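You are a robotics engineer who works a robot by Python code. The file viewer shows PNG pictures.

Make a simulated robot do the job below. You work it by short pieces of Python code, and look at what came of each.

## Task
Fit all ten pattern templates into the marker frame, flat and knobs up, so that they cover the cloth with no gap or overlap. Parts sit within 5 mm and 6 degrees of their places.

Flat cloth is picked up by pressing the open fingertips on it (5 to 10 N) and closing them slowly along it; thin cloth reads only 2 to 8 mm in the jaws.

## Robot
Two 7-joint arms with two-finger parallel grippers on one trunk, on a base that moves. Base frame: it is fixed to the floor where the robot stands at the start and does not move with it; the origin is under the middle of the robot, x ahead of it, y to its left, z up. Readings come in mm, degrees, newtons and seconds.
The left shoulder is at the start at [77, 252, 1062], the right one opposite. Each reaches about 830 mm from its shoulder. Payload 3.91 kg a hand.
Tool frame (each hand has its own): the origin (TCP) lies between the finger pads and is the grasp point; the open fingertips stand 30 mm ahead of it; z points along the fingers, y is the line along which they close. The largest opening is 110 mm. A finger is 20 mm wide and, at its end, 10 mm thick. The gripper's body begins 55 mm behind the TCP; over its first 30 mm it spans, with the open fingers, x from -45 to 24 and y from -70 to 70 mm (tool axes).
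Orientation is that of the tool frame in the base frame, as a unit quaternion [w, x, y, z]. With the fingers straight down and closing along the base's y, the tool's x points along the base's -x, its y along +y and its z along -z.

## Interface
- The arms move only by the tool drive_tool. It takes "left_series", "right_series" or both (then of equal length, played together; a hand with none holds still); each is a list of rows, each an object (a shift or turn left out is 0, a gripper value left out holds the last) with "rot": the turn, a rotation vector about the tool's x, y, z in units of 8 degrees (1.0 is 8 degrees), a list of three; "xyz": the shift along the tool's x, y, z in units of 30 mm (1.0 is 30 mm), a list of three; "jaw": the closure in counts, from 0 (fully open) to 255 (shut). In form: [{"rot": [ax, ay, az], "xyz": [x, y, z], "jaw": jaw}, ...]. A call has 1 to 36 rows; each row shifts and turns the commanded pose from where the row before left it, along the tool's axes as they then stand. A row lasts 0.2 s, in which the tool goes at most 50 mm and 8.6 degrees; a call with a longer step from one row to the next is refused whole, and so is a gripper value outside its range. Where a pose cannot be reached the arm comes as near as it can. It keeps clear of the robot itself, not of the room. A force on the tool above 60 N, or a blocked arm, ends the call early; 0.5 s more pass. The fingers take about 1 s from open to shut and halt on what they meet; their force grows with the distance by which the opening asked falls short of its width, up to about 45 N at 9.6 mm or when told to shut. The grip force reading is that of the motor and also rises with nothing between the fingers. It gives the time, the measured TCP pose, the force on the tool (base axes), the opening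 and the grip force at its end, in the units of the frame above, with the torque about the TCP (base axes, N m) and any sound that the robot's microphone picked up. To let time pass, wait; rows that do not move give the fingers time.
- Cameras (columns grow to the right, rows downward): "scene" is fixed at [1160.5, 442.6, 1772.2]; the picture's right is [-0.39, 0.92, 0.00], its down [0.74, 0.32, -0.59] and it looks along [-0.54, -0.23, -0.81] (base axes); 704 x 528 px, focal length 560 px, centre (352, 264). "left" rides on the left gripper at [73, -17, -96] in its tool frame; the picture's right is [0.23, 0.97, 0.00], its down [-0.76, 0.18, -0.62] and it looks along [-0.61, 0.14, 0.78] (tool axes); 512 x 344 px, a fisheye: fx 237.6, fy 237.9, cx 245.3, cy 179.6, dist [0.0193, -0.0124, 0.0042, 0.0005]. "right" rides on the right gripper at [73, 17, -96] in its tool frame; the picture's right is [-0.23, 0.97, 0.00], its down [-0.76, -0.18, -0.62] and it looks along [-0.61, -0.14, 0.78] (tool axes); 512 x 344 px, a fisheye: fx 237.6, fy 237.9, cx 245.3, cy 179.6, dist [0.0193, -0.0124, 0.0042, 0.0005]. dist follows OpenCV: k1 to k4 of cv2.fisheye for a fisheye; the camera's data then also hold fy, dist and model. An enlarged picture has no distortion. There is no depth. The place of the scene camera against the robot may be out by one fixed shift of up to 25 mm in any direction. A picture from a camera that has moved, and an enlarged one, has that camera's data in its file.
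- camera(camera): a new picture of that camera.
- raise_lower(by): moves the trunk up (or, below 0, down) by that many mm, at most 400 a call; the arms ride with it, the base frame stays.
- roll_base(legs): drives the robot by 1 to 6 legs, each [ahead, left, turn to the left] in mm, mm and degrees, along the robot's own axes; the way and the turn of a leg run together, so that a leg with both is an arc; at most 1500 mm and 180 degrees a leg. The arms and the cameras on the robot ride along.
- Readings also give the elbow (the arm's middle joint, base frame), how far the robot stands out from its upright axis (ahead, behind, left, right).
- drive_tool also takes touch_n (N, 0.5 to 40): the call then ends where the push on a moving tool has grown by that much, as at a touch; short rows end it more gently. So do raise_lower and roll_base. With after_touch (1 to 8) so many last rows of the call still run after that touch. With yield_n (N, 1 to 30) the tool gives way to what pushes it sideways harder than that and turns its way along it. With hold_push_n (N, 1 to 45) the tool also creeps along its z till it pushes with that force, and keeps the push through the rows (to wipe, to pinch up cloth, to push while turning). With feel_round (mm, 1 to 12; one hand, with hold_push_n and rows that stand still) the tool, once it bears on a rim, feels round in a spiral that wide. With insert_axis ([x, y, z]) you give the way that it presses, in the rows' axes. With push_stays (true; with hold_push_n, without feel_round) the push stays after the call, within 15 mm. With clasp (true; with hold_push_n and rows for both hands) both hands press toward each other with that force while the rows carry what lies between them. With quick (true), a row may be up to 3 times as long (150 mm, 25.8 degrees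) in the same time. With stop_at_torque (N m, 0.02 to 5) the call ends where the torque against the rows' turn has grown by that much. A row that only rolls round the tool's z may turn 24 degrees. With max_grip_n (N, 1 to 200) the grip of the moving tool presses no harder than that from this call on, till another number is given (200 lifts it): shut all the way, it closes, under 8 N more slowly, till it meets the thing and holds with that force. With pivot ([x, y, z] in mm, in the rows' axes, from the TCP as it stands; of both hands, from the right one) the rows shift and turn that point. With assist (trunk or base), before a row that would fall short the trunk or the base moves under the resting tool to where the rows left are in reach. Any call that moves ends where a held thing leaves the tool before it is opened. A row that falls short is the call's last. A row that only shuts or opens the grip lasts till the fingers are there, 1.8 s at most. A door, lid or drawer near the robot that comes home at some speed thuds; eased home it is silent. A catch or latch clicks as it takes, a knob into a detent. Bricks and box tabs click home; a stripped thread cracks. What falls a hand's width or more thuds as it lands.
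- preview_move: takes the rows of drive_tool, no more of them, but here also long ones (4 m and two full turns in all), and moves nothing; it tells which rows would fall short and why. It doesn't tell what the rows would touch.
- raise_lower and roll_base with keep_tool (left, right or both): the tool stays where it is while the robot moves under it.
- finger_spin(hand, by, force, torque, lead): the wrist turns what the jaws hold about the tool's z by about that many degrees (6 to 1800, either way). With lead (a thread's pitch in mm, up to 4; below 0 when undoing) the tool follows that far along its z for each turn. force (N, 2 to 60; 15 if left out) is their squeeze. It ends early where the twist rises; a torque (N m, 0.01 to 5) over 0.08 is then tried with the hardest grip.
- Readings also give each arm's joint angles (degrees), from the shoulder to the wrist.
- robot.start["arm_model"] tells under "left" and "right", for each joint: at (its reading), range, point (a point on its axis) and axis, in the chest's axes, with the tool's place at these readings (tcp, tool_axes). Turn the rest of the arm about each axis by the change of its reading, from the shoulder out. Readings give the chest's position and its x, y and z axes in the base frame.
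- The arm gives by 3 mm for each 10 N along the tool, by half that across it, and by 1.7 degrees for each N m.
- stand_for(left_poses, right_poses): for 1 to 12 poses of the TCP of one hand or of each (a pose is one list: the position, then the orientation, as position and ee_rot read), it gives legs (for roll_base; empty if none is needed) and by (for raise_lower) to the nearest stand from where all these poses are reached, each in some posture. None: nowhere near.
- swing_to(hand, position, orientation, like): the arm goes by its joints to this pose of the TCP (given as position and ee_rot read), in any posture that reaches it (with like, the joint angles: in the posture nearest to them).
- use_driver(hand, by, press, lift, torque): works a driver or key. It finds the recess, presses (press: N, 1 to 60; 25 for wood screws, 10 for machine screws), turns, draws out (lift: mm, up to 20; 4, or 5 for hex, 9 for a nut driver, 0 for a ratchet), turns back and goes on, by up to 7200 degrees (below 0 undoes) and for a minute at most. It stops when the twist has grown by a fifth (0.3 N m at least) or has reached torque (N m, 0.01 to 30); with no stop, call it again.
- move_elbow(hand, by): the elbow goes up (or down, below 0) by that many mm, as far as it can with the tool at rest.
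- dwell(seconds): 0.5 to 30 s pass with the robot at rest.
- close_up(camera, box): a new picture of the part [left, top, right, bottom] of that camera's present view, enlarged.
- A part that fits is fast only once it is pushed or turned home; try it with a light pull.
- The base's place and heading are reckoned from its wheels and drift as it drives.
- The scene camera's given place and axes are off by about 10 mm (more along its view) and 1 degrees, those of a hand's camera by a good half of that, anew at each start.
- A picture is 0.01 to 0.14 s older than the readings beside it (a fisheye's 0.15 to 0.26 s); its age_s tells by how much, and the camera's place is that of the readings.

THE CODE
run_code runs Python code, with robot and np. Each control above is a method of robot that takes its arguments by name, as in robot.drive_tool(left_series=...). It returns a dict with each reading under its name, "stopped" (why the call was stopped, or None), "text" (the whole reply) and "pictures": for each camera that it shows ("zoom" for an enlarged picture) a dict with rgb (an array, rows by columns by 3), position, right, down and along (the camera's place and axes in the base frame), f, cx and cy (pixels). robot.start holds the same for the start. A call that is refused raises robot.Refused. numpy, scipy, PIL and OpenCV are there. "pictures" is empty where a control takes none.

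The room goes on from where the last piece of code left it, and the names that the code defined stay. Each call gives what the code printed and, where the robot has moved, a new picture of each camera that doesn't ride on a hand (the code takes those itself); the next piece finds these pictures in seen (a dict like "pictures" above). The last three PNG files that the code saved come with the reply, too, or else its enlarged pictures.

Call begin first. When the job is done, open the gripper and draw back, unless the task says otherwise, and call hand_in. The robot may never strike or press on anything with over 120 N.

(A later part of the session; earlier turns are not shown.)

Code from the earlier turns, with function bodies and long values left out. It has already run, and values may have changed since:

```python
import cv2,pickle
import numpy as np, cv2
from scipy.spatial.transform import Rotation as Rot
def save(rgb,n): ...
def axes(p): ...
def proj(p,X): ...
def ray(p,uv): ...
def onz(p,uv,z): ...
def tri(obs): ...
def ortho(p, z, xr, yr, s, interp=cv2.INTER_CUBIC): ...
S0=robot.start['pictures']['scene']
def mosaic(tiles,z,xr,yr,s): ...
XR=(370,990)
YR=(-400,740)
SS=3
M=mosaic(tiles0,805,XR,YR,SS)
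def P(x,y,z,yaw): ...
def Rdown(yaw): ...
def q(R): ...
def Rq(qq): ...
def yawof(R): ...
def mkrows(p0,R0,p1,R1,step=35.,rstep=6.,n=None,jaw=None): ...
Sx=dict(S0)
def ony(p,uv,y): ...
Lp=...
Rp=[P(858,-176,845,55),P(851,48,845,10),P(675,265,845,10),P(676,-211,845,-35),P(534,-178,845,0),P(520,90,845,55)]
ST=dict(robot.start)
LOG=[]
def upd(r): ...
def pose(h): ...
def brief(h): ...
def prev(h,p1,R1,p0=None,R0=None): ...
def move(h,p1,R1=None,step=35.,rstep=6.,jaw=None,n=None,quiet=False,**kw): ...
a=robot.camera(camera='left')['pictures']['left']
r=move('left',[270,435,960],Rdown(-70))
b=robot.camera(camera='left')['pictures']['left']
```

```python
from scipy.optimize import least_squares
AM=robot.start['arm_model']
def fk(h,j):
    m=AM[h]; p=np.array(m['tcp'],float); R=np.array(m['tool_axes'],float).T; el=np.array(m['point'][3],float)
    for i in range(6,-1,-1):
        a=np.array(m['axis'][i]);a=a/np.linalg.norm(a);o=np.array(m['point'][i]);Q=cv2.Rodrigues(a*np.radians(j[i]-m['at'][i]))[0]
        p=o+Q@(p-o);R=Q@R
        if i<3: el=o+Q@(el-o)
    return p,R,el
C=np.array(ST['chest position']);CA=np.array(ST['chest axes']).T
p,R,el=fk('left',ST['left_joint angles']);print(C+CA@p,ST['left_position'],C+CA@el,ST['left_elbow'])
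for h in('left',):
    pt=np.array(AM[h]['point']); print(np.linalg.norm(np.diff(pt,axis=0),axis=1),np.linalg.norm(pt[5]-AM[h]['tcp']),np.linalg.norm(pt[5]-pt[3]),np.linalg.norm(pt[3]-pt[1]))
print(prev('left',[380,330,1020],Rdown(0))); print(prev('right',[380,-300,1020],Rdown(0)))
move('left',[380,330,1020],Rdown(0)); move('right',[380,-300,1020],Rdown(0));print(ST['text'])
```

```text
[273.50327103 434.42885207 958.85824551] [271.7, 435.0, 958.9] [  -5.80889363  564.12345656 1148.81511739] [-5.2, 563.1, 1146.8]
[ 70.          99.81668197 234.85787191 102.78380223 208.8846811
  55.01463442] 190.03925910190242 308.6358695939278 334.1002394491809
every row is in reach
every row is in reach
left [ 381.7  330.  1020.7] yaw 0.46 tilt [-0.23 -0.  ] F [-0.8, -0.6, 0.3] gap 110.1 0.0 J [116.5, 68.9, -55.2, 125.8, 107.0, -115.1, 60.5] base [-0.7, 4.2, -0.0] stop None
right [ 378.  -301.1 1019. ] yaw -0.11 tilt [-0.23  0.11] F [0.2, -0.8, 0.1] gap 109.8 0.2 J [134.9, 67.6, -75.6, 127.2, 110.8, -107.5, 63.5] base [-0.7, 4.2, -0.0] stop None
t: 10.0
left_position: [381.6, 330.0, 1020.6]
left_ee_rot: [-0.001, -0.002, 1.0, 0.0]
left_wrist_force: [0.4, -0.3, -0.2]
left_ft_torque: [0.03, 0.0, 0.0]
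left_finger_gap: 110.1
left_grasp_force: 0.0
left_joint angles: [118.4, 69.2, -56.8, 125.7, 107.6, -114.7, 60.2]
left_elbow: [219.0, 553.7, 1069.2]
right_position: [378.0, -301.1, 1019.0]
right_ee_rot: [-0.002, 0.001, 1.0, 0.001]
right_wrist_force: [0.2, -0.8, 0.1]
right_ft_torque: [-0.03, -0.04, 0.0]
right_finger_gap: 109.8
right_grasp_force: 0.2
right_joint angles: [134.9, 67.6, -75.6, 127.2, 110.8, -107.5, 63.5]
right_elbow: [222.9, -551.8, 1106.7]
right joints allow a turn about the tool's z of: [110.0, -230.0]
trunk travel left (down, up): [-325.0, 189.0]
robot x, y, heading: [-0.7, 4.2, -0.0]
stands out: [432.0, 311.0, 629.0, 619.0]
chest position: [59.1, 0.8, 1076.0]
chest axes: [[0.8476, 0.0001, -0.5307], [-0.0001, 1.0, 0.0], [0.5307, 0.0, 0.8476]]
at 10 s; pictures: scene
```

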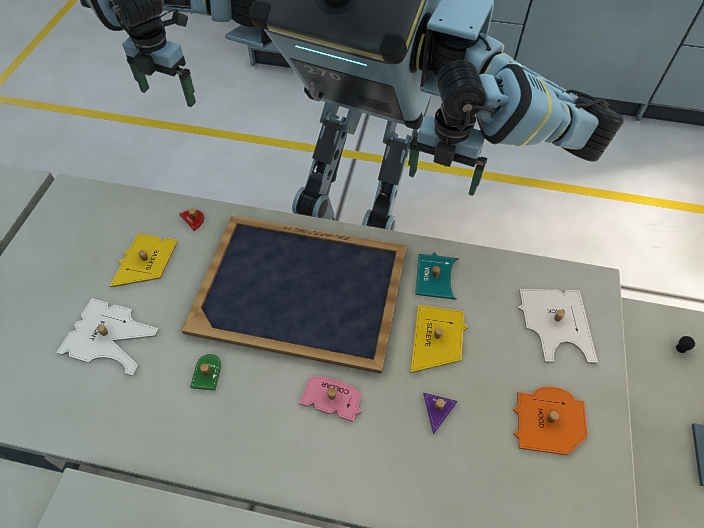

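```python
r=upd(robot.roll_base(legs=[[130,80,0],[0,0,10.7]]));print(r['text'])
a=robot.camera(camera='left')['pictures']['left'];b=robot.camera(camera='right')['pictures']['right']
save(cv2.resize(np.vstack([a['rgb'],b['rgb']]),None,fx=2,fy=2,interpolation=cv2.INTER_CUBIC),'a.png')
```

```text
t: 12.2
left_position: [439.3, 476.8, 1018.9]
left_ee_rot: [0.0, -0.097, 0.995, -0.001]
left_wrist_force: [-0.3, 0.1, -0.7]
left_ft_torque: [-0.02, 0.05, 0.02]
left_finger_gap: 110.1
left_grasp_force: 0.1
left_joint angles: [118.5, 69.2, -56.7, 125.7, 107.6, -114.7, 60.2]
left_elbow: [237.6, 667.1, 1072.3]
right_position: [558.0, -144.0, 1019.0]
right_ee_rot: [-0.002, -0.097, 0.995, -0.001]
right_wrist_force: [0.7, -0.2, -0.4]
right_ft_torque: [-0.01, -0.01, -0.03]
right_finger_gap: 109.8
right_grasp_force: 0.1
right_joint angles: [135.0, 67.5, -75.6, 127.2, 110.8, -107.6, 63.7]
right_elbow: [453.8, -412.9, 1107.2]
trunk travel left (down, up): [-329.0, 186.0]
robot x, y, heading: [130.2, 78.7, 11.0]
stands out: [432.0, 311.0, 629.0, 618.0]
chest position: [187.0, 91.5, 1075.4]
chest axes: [[0.8319, 0.1618, -0.5309], [-0.1909, 0.9816, 0.0], [0.5211, 0.1014, 0.8474]]
at 12 s; pictures: scene, a.png
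```

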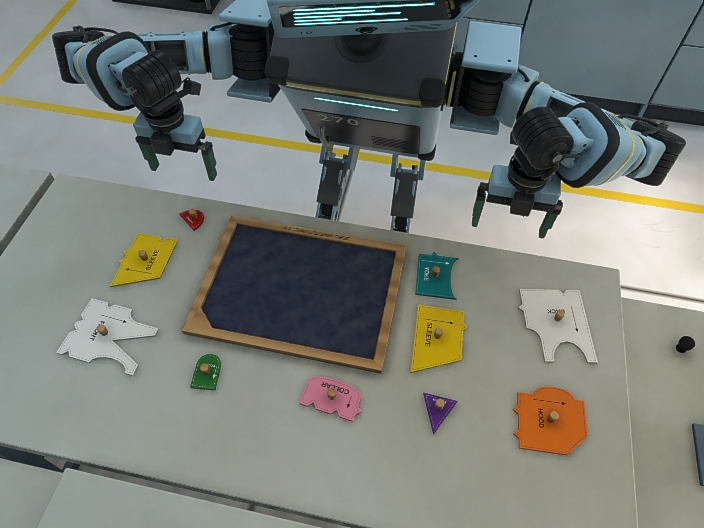

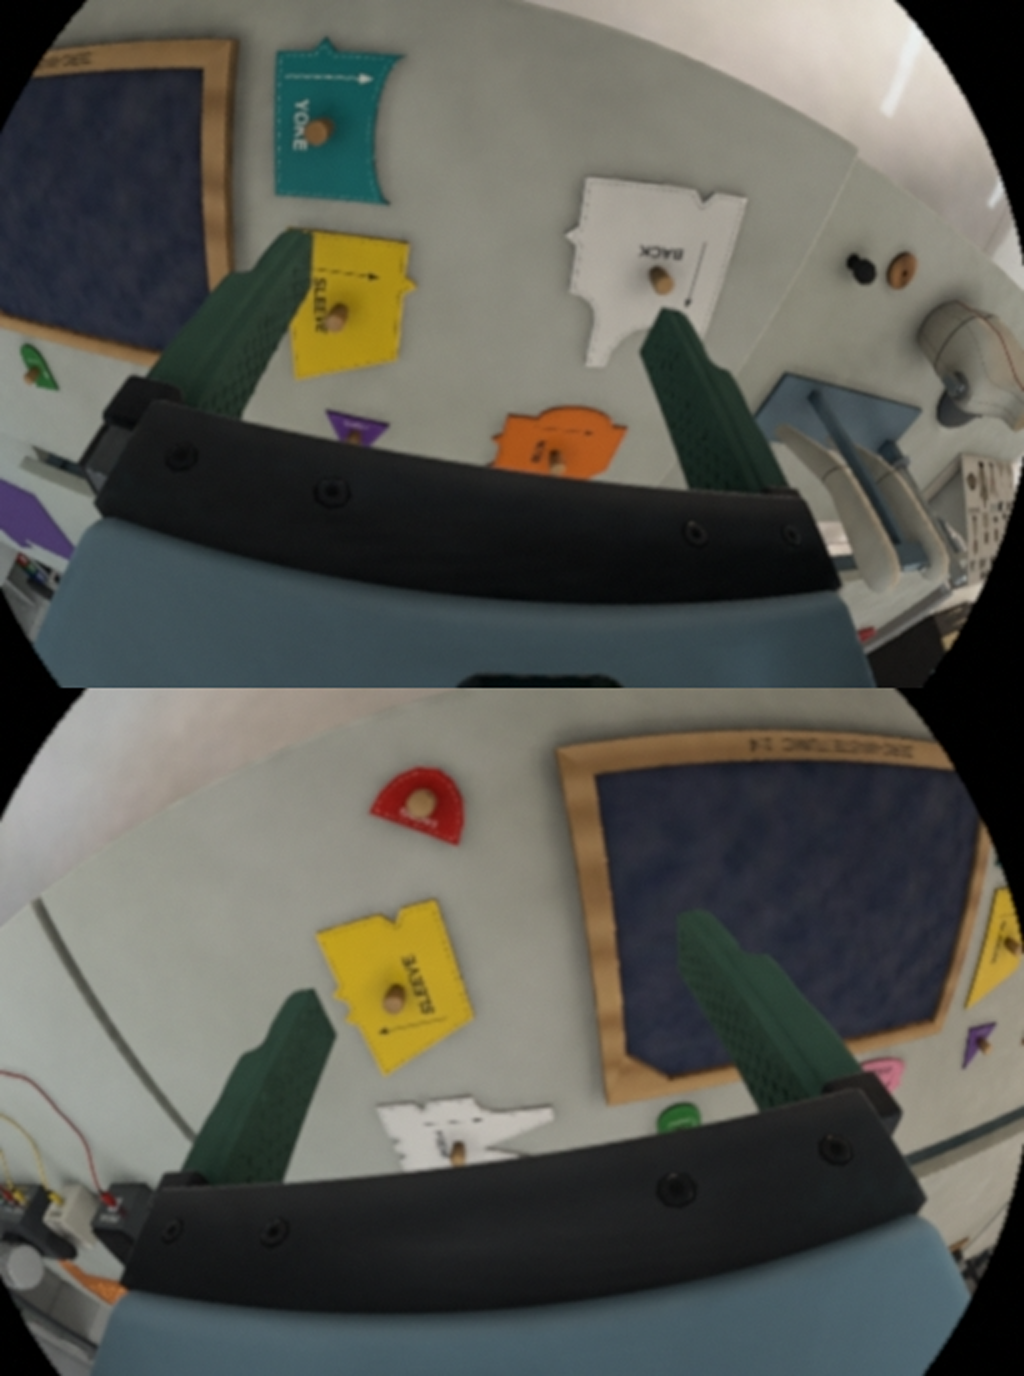

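```python
z1=robot.close_up(camera='left',box=[120,10,248,96]);print(z1['text']);z1=z1['pictures']['zoom'];print({k:(v if k!='rgb' else v.shape) for k,v in z1.items()})
z2=robot.close_up(camera='left',box=[100,0,400,200]);print(z2['text']);z2=z2['pictures']['zoom'];print({k:(v if k!='rgb' else v.shape) for k,v in z2.items()})
print({k:(v if k!='rgb' else v.shape) for k,v in a.items()})
save(z1['rgb'],'a.png');save(z2['rgb'],'b.png')
```

```text
2.95 times; it has an f, cx and cy of its own
{'position': array([ 371.8,  446.7, 1116.2]), 'right': array([-0.4122,  0.9111, -0.0021]), 'down': array([0.7133, 0.3241, 0.6213]), 'along': array([ 0.5668,  0.2546, -0.7835]), 'f': 700.8, 'cx': 502.3, 'cy': 723.8, 'age_s': 0.167, 'rgb': (512, 512, 3)}
1.14 times; it has an f, cx and cy of its own
{'position': array([ 371.8,  446.7, 1116.2]), 'right': array([-0.4122,  0.9111, -0.0021]), 'down': array([0.7133, 0.3241, 0.6213]), 'along': array([ 0.5668,  0.2546, -0.7835]), 'f': 271.3, 'cx': 244.3, 'cy': 397.4, 'age_s': 0.167, 'rgb': (512, 512, 3)}
{'position': array([ 371.8,  446.7, 1116.2]), 'right': array([-0.4122,  0.9111, -0.0021]), 'down': array([0.7133, 0.3241, 0.6213]), 'along': array([ 0.5668,  0.2546, -0.7835]), 'f': 237.6, 'cx': 245.3, 'cy': 179.6, 'fy': 237.9, 'dist': array([ 0.0193, -0.0124,  0.0042,  0.0005]), 'model': 'fisheye', 'age_s': 0.167, 'rgb': (344, 512, 3)}
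at 12 s; pictures: a.png, b.png
```

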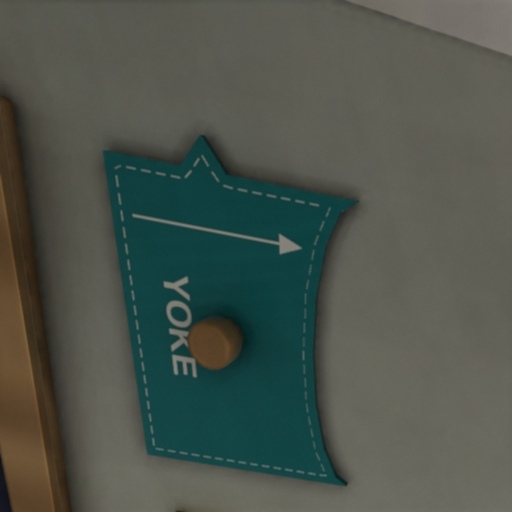

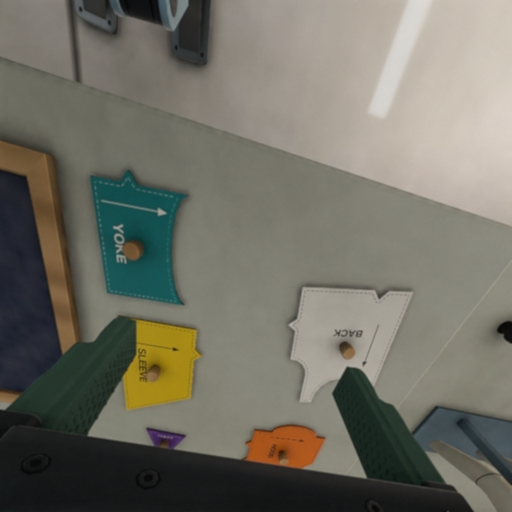

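```python
KN=dict(hood=(687,656),back=(476,625),gusset=(744,467),sl1=(607,419),yoke=(471,368),collar=(802,281),pocket=(851,48),front=(858,-176),sl2=(676,-211),facing=(534,-178))
RAD=dict(hood=85,back=105,gusset=60,sl1=100,yoke=70,collar=70,pocket=48,front=110,sl2=100,facing=42)
def zoom_at(cam,full,X,rad):
    t=np.linspace(0,2*np.pi,24,endpoint=False)
    pts=np.array(X,float)+np.stack([rad*np.cos(t),rad*np.sin(t),0*t],-1)
    uv=proj(full,pts);h,w=full['rgb'].shape[:2]
    box=[max(0,uv[:,0].min()),max(0,uv[:,1].min()),min(w,uv[:,0].max()),min(h,uv[:,1].max())]
    return robot.close_up(camera=cam,box=[int(round(b)) for b in box])['pictures']['zoom']
def Rt(yaw,tx=0,ty=0): return Rdown(yaw)*Rot.from_euler('xy',[tx,ty],degrees=True)
CAL=[]
def calshot(h):
    upd(robot.dwell(seconds=0.5))
    full=robot.camera(camera=h)['pictures'][h]; p,R=pose(h); zs={}
    for k,(x,y) in KN.items():
        X=np.array([x,y,805.]);uv=proj(full,X)
        if 70<uv[0]<440 and 15<uv[1]<195 and np.linalg.norm(X-full['position'])<480:
            try: zs[k]=zoom_at(h,full,X,RAD[k]*0.9)
            except Exception as e: print(k,e)
    CAL.append(dict(h=h,p=p,R=R,full=full,zs=zs,st=dict(ST)));print(' saw',list(zs))
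LP=[([520,480,1000],Rt(10)),([560,440,940],Rt(50)),([500,560,960],Rt(80)),([500,580,940],Rt(-20)),([540,360,940],Rt(-60)),([580,400,930],Rt(0)),([620,420,960],Rt(10,0,-15)),([520,330,950],Rt(30,12,0))]
for p,R in LP:
    t=prev('left',p,R)
    if 'every row' not in t: print('skip',p,t);continue
    move('left',p,R);calshot('left')
save(np.vstack([np.hstack([c['full']['rgb'] for c in CAL[i:i+2]]) for i in range(0,len(CAL)//2*2,2)]),'a.png')
```

```text
left [ 522.   481.4 1002.1] yaw 9.98 tilt [-0.23 -0.02] F [-0.2, -0.6, 0.0] gap 110.1 0.1 J [123.2, 60.7, -70.3, 111.4, 98.7, -109.3, 51.1] base [130.2, 78.8, 11.0] stop None
 saw ['back', 'sl1']
left [559.5 438.1 938.8] yaw 50.41 tilt [-0.31 -0.15] F [0.5, -0.3, -0.6] gap 110.1 0.0 J [120.5, 53.4, -77.8, 109.0, 93.2, -100.9, 95.2] base [130.2, 78.8, 11.0] stop None
 saw ['back', 'gusset', 'sl1']
left [499.1 561.6 959.9] yaw 79.86 tilt [ 0.06 -0.25] F [0.2, 0.1, -0.5] gap 110.1 0.0 J [120.2, 72.8, -73.5, 110.1, 94.8, -103.9, 106.8] base [130.2, 78.8, 11.0] stop None
 saw ['hood', 'back']
left [499.3 579.6 939.6] yaw -19.70 tilt [-0.01  0.58] F [-0.2, 0.2, 0.0] gap 110.1 0.0 J [116.9, 74.1, -72.6, 109.0, 92.2, -102.4, 4.1] base [130.2, 78.8, 11.0] stop None
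 saw ['back', 'sl1']
left [540.7 358.4 939.9] yaw -60.00 tilt [ 0.2  -0.11] F [-0.6, 0.6, 0.6] gap 110.1 0.0 J [120.1, 45.4, -75.1, 115.9, 94.5, -102.4, -0.2] base [130.2, 78.7, 11.0] stop None
 saw ['gusset', 'sl1', 'yoke']
left [579.  399.8 930.6] yaw -0.34 tilt [-0.   -0.34] F [-0.3, -0.4, 1.0] gap 110.1 0.1 J [118.5, 46.5, -75.7, 106.3, 91.2, -101.7, 48.4] base [130.2, 78.8, 11.0] stop None
 saw ['sl1']
left [620.3 420.8 960.2] yaw 10.19 tilt [14.47  2.66] F [-0.3, -0.5, -0.2] gap 110.1 0.1 J [122.2, 48.3, -75.8, 106.9, 81.5, -95.6, 56.2] base [130.2, 78.8, 11.0] stop None
 saw ['hood', 'gusset', 'sl1', 'collar']
left [520.9 330.7 950.6] yaw 30.17 tilt [  5.77 -10.01] F [-0.4, 0.7, 0.1] gap 110.1 0.1 J [118.9, 49.2, -71.3, 123.9, 96.4, -93.0, 94.3] base [130.2, 78.8, 11.0] stop None
 saw ['sl1', 'yoke']
at 31 s; pictures: scene, a.png
```

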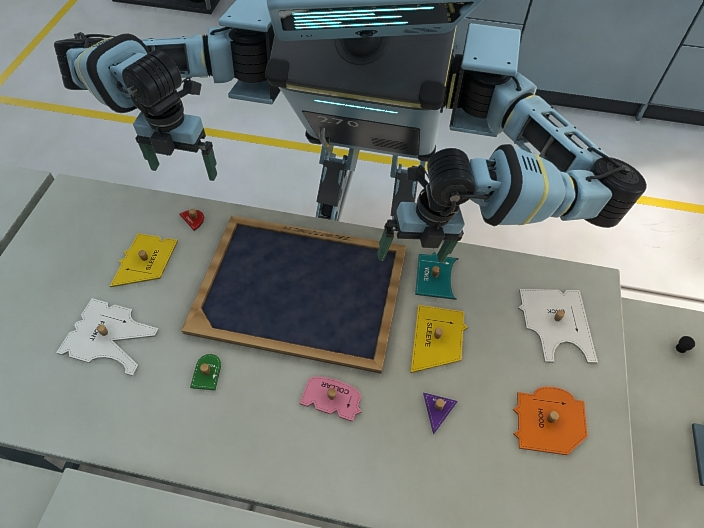

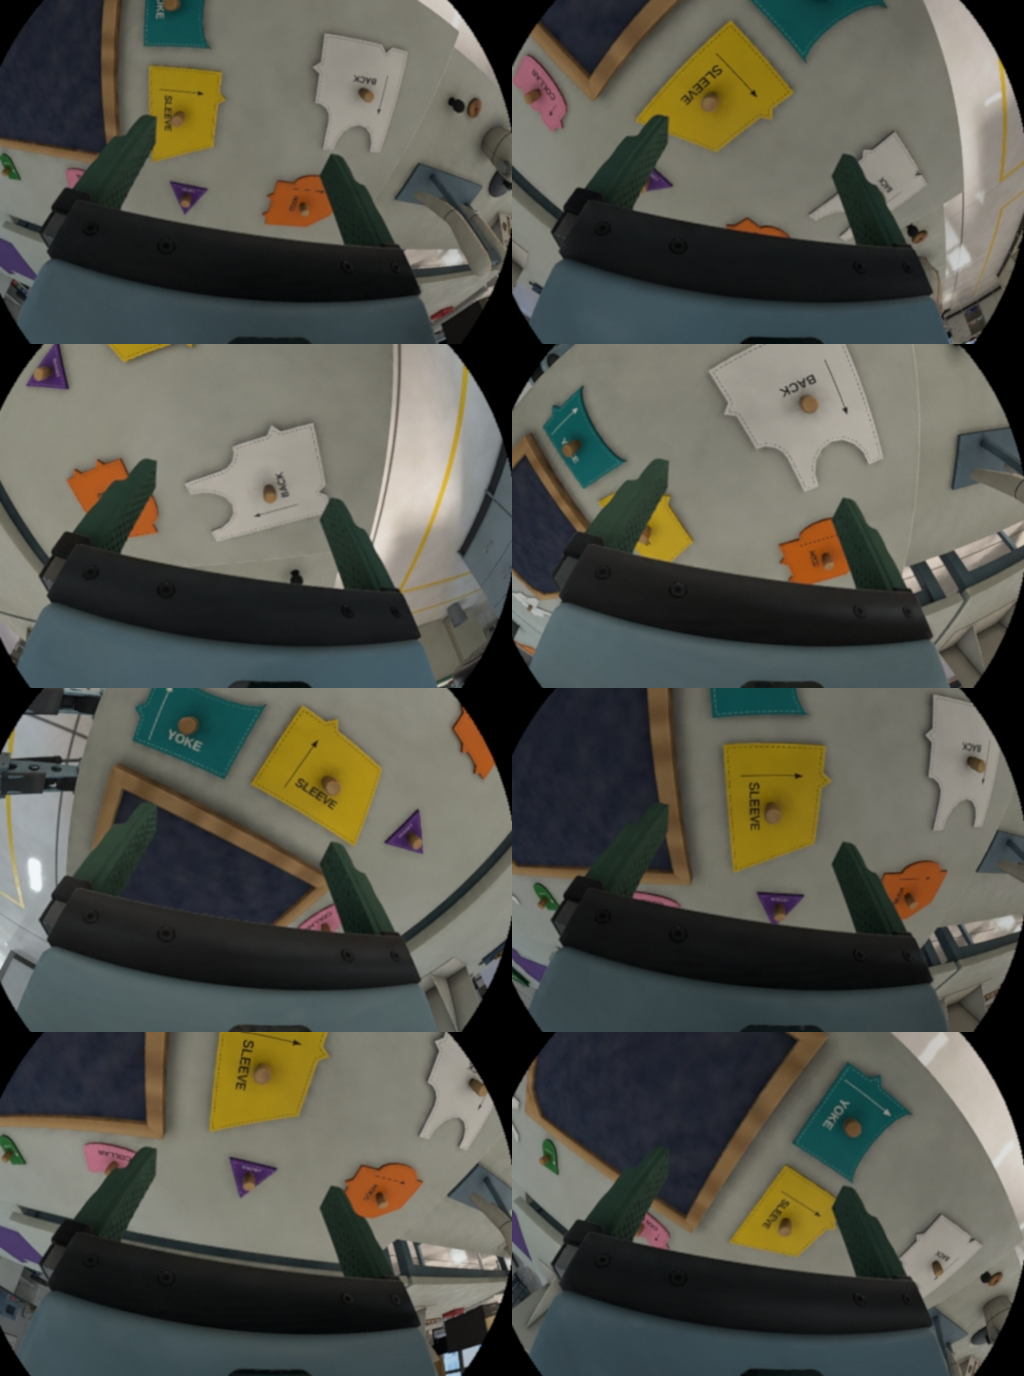

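```python
for p,R in [([660,280,960],Rt(10,0,-10)),([600,560,950],Rt(20,0,-10))]:
    t=prev('left',p,R)
    if 'every row' not in t: print('skip',p,t);continue
    move('left',p,R);calshot('left')
move('left',[430,480,1000],Rt(10))
n0=len(CAL)
RP=[([580,-170,1000],Rt(10)),([560,-200,940],Rt(20)),([640,-200,940],Rt(-40)),([650,-160,950],Rt(70)),([660,-220,930],Rt(10)),([750,-180,960],Rt(10,0,-12)),([720,0,980],Rt(10,0,-15)),([620,-120,960],Rt(-80)),([600,-160,960],Rt(0,-12,0))]
for p,R in RP:
    t=prev('right',p,R)
    if 'every row' not in t: print('skip',p,t);continue
    move('right',p,R);calshot('right')
move('right',[540,-230,1000],Rt(10))
C2=CAL[n0-2:]
save(np.vstack([np.hstack([c['full']['rgb'] for c in C2[i:i+2]]) for i in range(0,len(C2)//2*2,2)]),'a.png')
for c in CAL:
    f=c['full'];print(c['h'],c['R'].inv().apply(f['position']-c['p']).round(2),c['R'].inv().apply(f['along']).round(4),c['R'].inv().apply(f['right']).round(4))
```

```text
left [660.4 277.2 959. ] yaw 10.03 tilt [10.04  1.8 ] F [0.1, -0.4, -0.1] gap 110.1 0.1 J [125.6, 24.5, -79.1, 93.1, 83.9, -98.1, 66.6] base [130.2, 78.7, 11.0] stop None
 saw ['gusset', 'sl1', 'collar']
left [601.1 563.5 949.4] yaw 20.00 tilt [9.06 3.22] F [-0.3, 0.1, -0.2] gap 110.1 0.1 J [122.2, 60.9, -75.9, 96.8, 84.6, -96.8, 43.6] base [130.2, 78.8, 11.0] stop None
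 saw ['hood', 'back', 'gusset']
left [429.2 478.8 999.9] yaw 9.98 tilt [ 0.47 -0.07] F [0.2, 0.3, 0.3] gap 110.1 0.0 J [127.9, 74.0, -69.3, 129.1, 107.9, -108.5, 57.2] base [130.2, 78.7, 11.0] stop None
right [ 581.2 -169.6  998.7] yaw 9.98 tilt [-0.11 -0.01] F [-0.2, 0.1, 0.5] gap 109.8 0.0 J [128.1, 70.4, -71.0, 124.1, 106.1, -108.9, 57.8] base [130.2, 78.8, 11.0] stop None
 saw ['sl2', 'facing']
right [ 559.1 -200.8  941.4] yaw 19.92 tilt [0. 0.] F [-0.3, -0.8, -0.4] gap 109.8 0.2 J [120.2, 80.5, -72.7, 131.6, 99.8, -101.4, 43.1] base [130.2, 78.8, 11.0] stop None
 saw ['sl2', 'facing']
right [ 639.  -199.   939.8] yaw -40.13 tilt [0.12 0.32] F [0.2, 0.2, -0.6] gap 109.8 0.1 J [121.4, 71.7, -76.2, 115.0, 95.3, -101.4, 94.8] base [130.2, 78.8, 11.0] stop None
 saw ['front', 'sl2', 'facing']
right [ 650.4 -159.5  949.1] yaw 69.54 tilt [-0.19 -0.13] F [-0.4, -0.1, -0.2] gap 109.8 0.0 J [121.6, 64.2, -74.2, 112.4, 95.5, -104.1, -9.8] base [130.2, 78.8, 11.0] stop None
 saw ['front', 'sl2', 'facing']
right [ 661.2 -221.8  928.7] yaw 10.21 tilt [ 0.02 -0.23] F [0.5, 0.1, -0.1] gap 109.8 0.0 J [114.6, 71.3, -71.8, 109.8, 91.5, -101.6, 39.1] base [130.2, 78.8, 11.0] stop None
 saw ['sl2']
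right [ 748.1 -178.5  963.5] yaw 9.78 tilt [11.85  1.82] F [-0.4, -0.3, 0.4] gap 109.8 0.0 J [116.9, 59.9, -68.9, 97.9, 82.0, -97.4, 37.0] base [130.2, 78.7, 11.0] stop None
 saw ['pocket', 'front']
right [721.3  -1.7 978.3] yaw 9.97 tilt [14.69  2.76] F [0.0, -0.9, 0.5] gap 109.8 0.0 J [121.0, 38.6, -72.1, 100.5, 78.9, -99.7, 60.1] base [130.2, 78.8, 11.0] stop None
 saw ['collar', 'pocket', 'front']
right [ 618.6 -119.3  961.1] yaw -79.93 tilt [ 0.5  -0.12] F [0.2, 0.3, -0.6] gap 109.8 0.0 J [125.8, 61.2, -78.8, 118.9, 98.3, -101.7, 149.7] base [130.2, 78.8, 11.0] stop None
 saw ['front', 'sl2', 'facing']
right [ 599.8 -159.5  959.9] yaw -0.26 tilt [-0.2  11.97] F [0.4, 0.9, 0.3] gap 109.8 0.0 J [117.1, 75.0, -69.2, 122.6, 103.9, -93.8, 60.5] base [130.2, 78.8, 11.0] stop None
 saw ['sl2', 'facing']
right [ 539.  -230.9  999.8] yaw 10.10 tilt [ 0.35 -0.08] F [-0.6, -0.2, 0.1] gap 109.8 0.0 J [121.8, 84.9, -63.7, 130.9, 107.4, -109.2, 49.9] base [130.2, 78.8, 11.0] stop None
left [ 73.29 -16.29 -93.65] [-0.6076  0.1419  0.7815] [2.283e-01 9.736e-01 7.000e-04]
left [ 72.67 -16.14 -95.17] [-0.6066  0.1417  0.7822] [2.283e-01 9.736e-01 7.000e-04]
left [ 72.36 -16.23 -93.37] [-0.6076  0.1435  0.7812] [ 0.2268  0.9739 -0.0026]
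left [ 74.13 -18.44 -95.71] [-0.6081  0.1417  0.7812] [ 2.268e-01  9.740e-01 -1.000e-04]
left [ 73.13 -17.06 -95.04] [-0.6086  0.14    0.781 ] [2.247e-01 9.744e-01 6.000e-04]
left [ 71.28 -16.55 -95.75] [-0.6048  0.1424  0.7835] [ 2.285e-01  9.735e-01 -6.000e-04]
left [ 73.26 -17.5  -95.55] [-0.605   0.143   0.7833] [ 2.294e-01  9.733e-01 -6.000e-04]
left [ 72.87 -17.47 -96.27] [-0.6067  0.1424  0.7821] [ 2.280e-01  9.737e-01 -3.000e-04]
left [ 72.66 -16.16 -95.59] [-0.6079  0.1406  0.7814] [ 2.243e-01  9.745e-01 -9.000e-04]
left [ 74.36 -17.68 -94.87] [-0.6085  0.141   0.7809] [ 2.249e-01  9.744e-01 -6.000e-04]
right [ 73.44  17.08 -96.05] [-0.606  -0.1424  0.7827] [-2.282e-01  9.736e-01  4.000e-04]
right [ 73.06  16.2  -96.45] [-0.6082 -0.1425  0.7808] [-2.281e-01  9.735e-01  2.000e-04]
right [ 71.44  15.94 -95.37] [-0.6075 -0.1413  0.7816] [-0.2288  0.9734 -0.002 ]
right [ 74.52  15.56 -94.92] [-0.6071 -0.1428  0.7817] [-2.289e-01  9.735e-01  3.000e-04]
right [ 72.9   19.27 -97.78] [-0.6068 -0.1426  0.782 ] [-0.2266  0.974   0.0019]
right [ 73.51  13.81 -95.86] [-0.607  -0.1402  0.7822] [-0.2277  0.9738 -0.0022]
right [ 71.26  16.68 -96.37] [-0.6067 -0.1434  0.7818] [-0.2301  0.9732  0.    ]
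right [ 70.7   16.98 -96.44] [-0.6069 -0.1431  0.7818] [-2.292e-01  9.733e-01  2.000e-04]
right [ 74.02  15.23 -96.15] [-0.6099 -0.1412  0.7798] [-2.261e-01  9.741e-01 -4.000e-04]
at 63 s; pictures: scene, a.png
```

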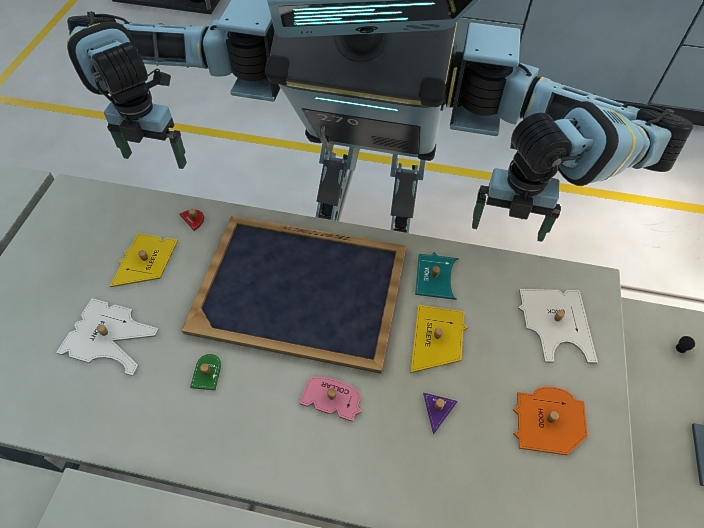

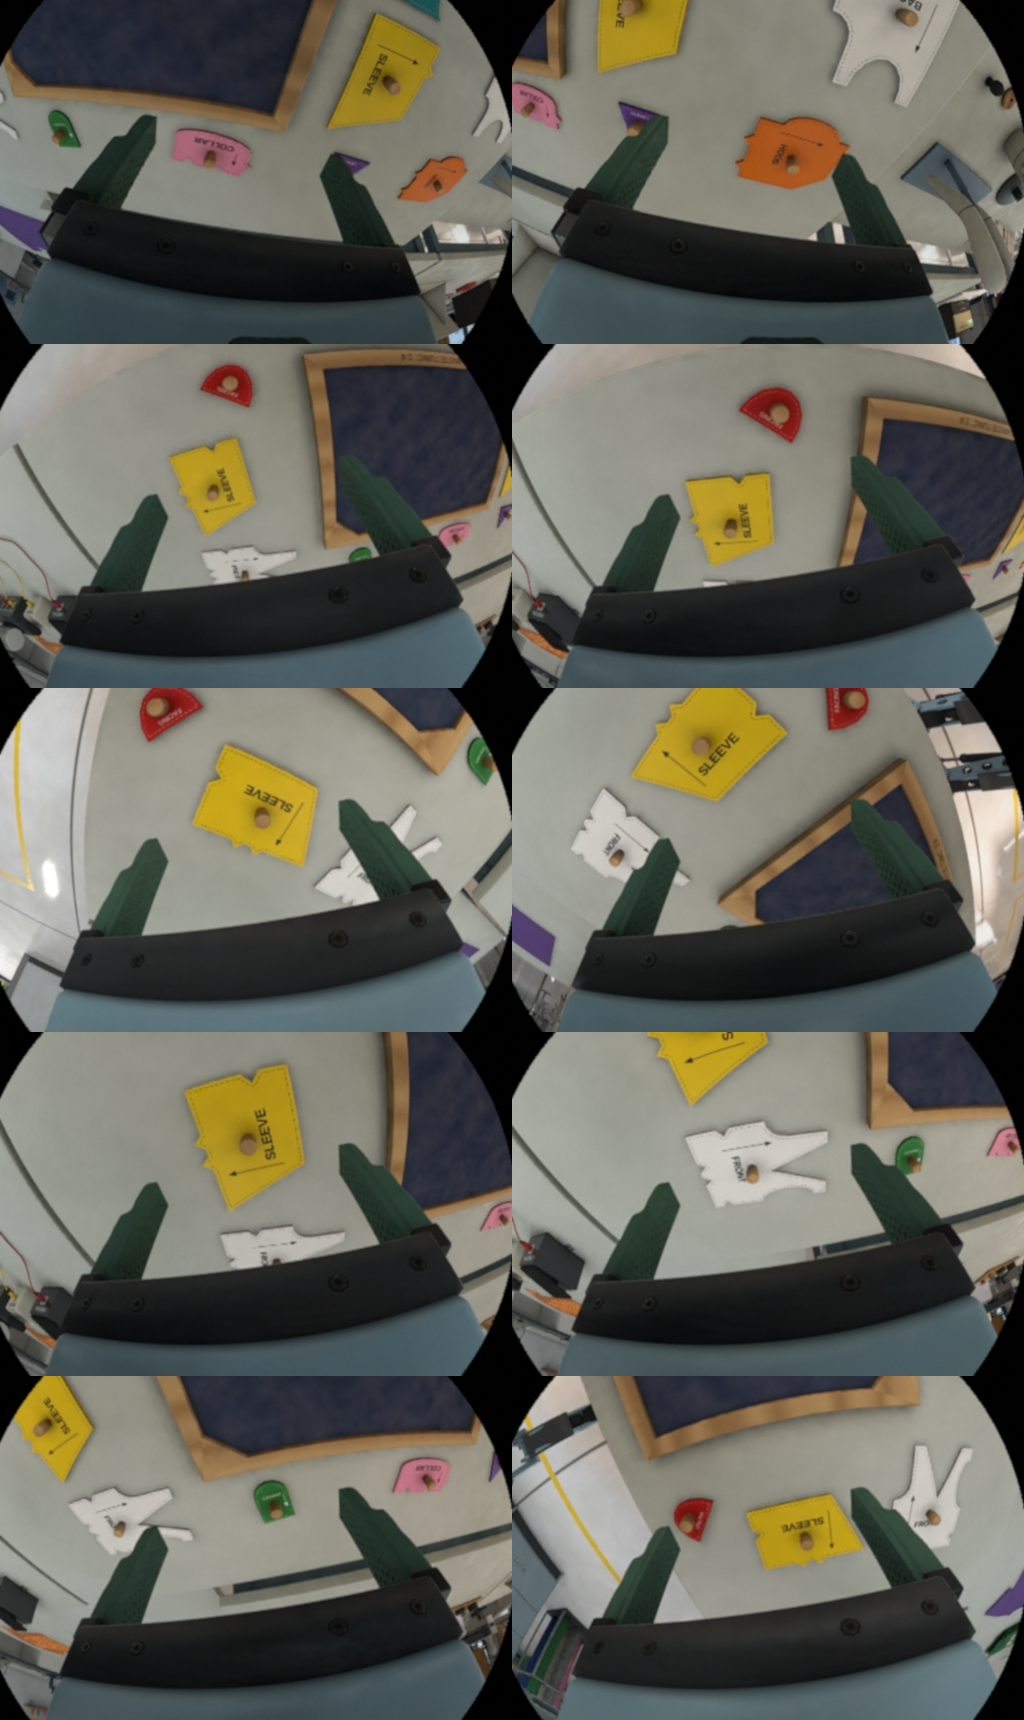

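```python
pickle.dump(CAL,open('cal.pkl','wb'))
A_=np.array([100,450]);B_=np.array([2000,0]);C_=np.array([1200,350])
PX=dict(
hood=np.array([(366,238),(378,286),(412,301),(391,329),(413,416),(447,430),(426,460),(445,536),(364,557),(361,575),(345,602),(321,624),(290,639),(258,649),(225,652),(192,646),(166,634),(152,615),(102,627),(53,437),(133,302)])+A_,
back=np.array([(71,890),(121,871),(137,903),(148,919),(183,947),(220,960),(259,956),(289,936),(307,903),(311,851),(300,798),(345,781),(399,921),(412,938),(433,951),(460,958),(490,954),(532,1063),(569,1074),(553,1105),(592,1208),(372,1298),(337,1279),(324,1317),(251,1346)])+A_,
gusset=np.array([(796,131),(920,329),(733,356)])+A_,
sl1=np.array([(1026,416),(1132,853),(863,917),(845,838),(811,821),(833,792),(787,601)])+A_,
yoke=np.array([(1175,921),(1258,1223),(1184,1244),(1170,1277),(1141,1256),(1009,1289),(1022,1270),(1029,1220),(1027,1165),(1016,1110),(999,1062),(975,1022),(949,995),(931,987)])+A_,
collar=np.array([(112,129),(188,125),(216,153),(238,120),(321,116),(350,143),(371,109),(419,107),(431,250),(425,266),(405,280),(372,294),(328,305),(277,311),(225,311),(178,304),(141,292),(125,274),(120,216),(89,193),(115,169)])+C_,
pocket=np.array([(82,343),(215,302),(259,436),(261,462),(254,488),(237,510),(213,523),(187,525),(162,517),(140,500),(127,477)])+B_,
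front=np.array([(549,235),(597,231),(607,251),(636,269),(676,276),(720,275),(764,266),(798,250),(820,227),(825,203),(952,190),(980,217),(1000,183),(1037,180),(1054,316),(1028,345),(1060,366),(1063,388),(1038,415),(1070,436),(1086,558),(979,571),(949,543),(929,577),(813,590),(801,560),(783,541),(760,530),(730,528),(589,543),(583,495),(792,372),(558,298)])+B_,
sl2=np.array([(1042,676),(1080,848),(1113,860),(1092,887),(1099,918),(1130,932),(1107,961),(1137,1097),(986,1129),(953,1104),(936,1139),(862,1154),(794,854)])+B_,
facing=np.array([(807,1266),(979,1350),(961,1379),(938,1403),(908,1422),(877,1431),(843,1425),(815,1402),(797,1370),(793,1336),(797,1300)])+B_)
KB=dict(hood=(241,460)+A_,back=(334,1093)+A_,gusset=(816,287)+A_,sl1=(960,698)+A_,yoke=(1111,1108)+A_,collar=(275,213)+C_,pocket=(182,417)+B_,front=(864,395)+B_,sl2=(970,942)+B_,facing=(870,1367)+B_)
KT=dict(hood=(234,483)+A_,back=(326,1132)+A_,gusset=(817,309)+A_,sl1=(961,728)+A_,yoke=(1116,1147)+A_,collar=(283,233)+C_,pocket=(205,434)+B_,front=(903,411)+B_,sl2=(1013,970)+B_,facing=(910,1404)+B_)
def px2m(uv): uv=np.asarray(uv,float); return np.stack([XR[1]-uv[...,1]/SS,YR[1]-uv[...,0]/SS],-1)
V=M.copy()
for k in PX:
    cv2.polylines(V,[PX[k].astype(np.int32)],True,(255,0,0),1)
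    cv2.circle(V,tuple(int(v) for v in KB[k]),22,(0,255,0),1);cv2.circle(V,tuple(int(v) for v in KT[k]),23,(0,255,255),1)
    m=cv2.moments(PX[k].astype(np.float32));c=np.array([m['m10'],m['m01']])/m['m00'];print(k,m['m00']/9,(c-KB[k])/3)
    # knob height from parallax
    b=px2m(KB[k]);t=px2m(KT[k]);cp=S0['position'];print('   h',(cp[2]-805)*(1-np.linalg.norm(b-cp[:2])/np.linalg.norm(t-cp[:2])))
save(V[450:1860,100:1700],'a.png'); save(V[0:1500,2000:3400],'b.png')
```

```text
hood 12665.5 [ 2.43600263 -2.53963547]
   h 14.974551748092892
back 16194.777777777777 [ 1.16617497 -1.15019054]
   h 17.950874663502393
gusset 2243.0 [ 0.11111111 -5.        ]
   h 16.75642810284447
sl1 11952.277777777777 [-0.63356848 -1.27440764]
   h 17.06052513922585
yoke 7661.166666666667 [ 0.27589116 -1.61655584]
   h 17.821693741259285
collar 6086.722222222223 [-1.21060211 -0.63694908]
   h 16.63918648492432
pocket 2979.3333333333335 [-0.98256922 -0.67963253]
   h 17.097123342199396
front 15290.888888888889 [-0.63744811 -0.66889829]
   h 18.413864508236756
sl2 11608.722222222223 [-0.69838452 -0.55159887]
   h 19.173799117931523
facing 2062.5 [ 0.27386457 -3.54781294]
   h 18.940672445042217
at 63 s; pictures: a.png, b.png
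```

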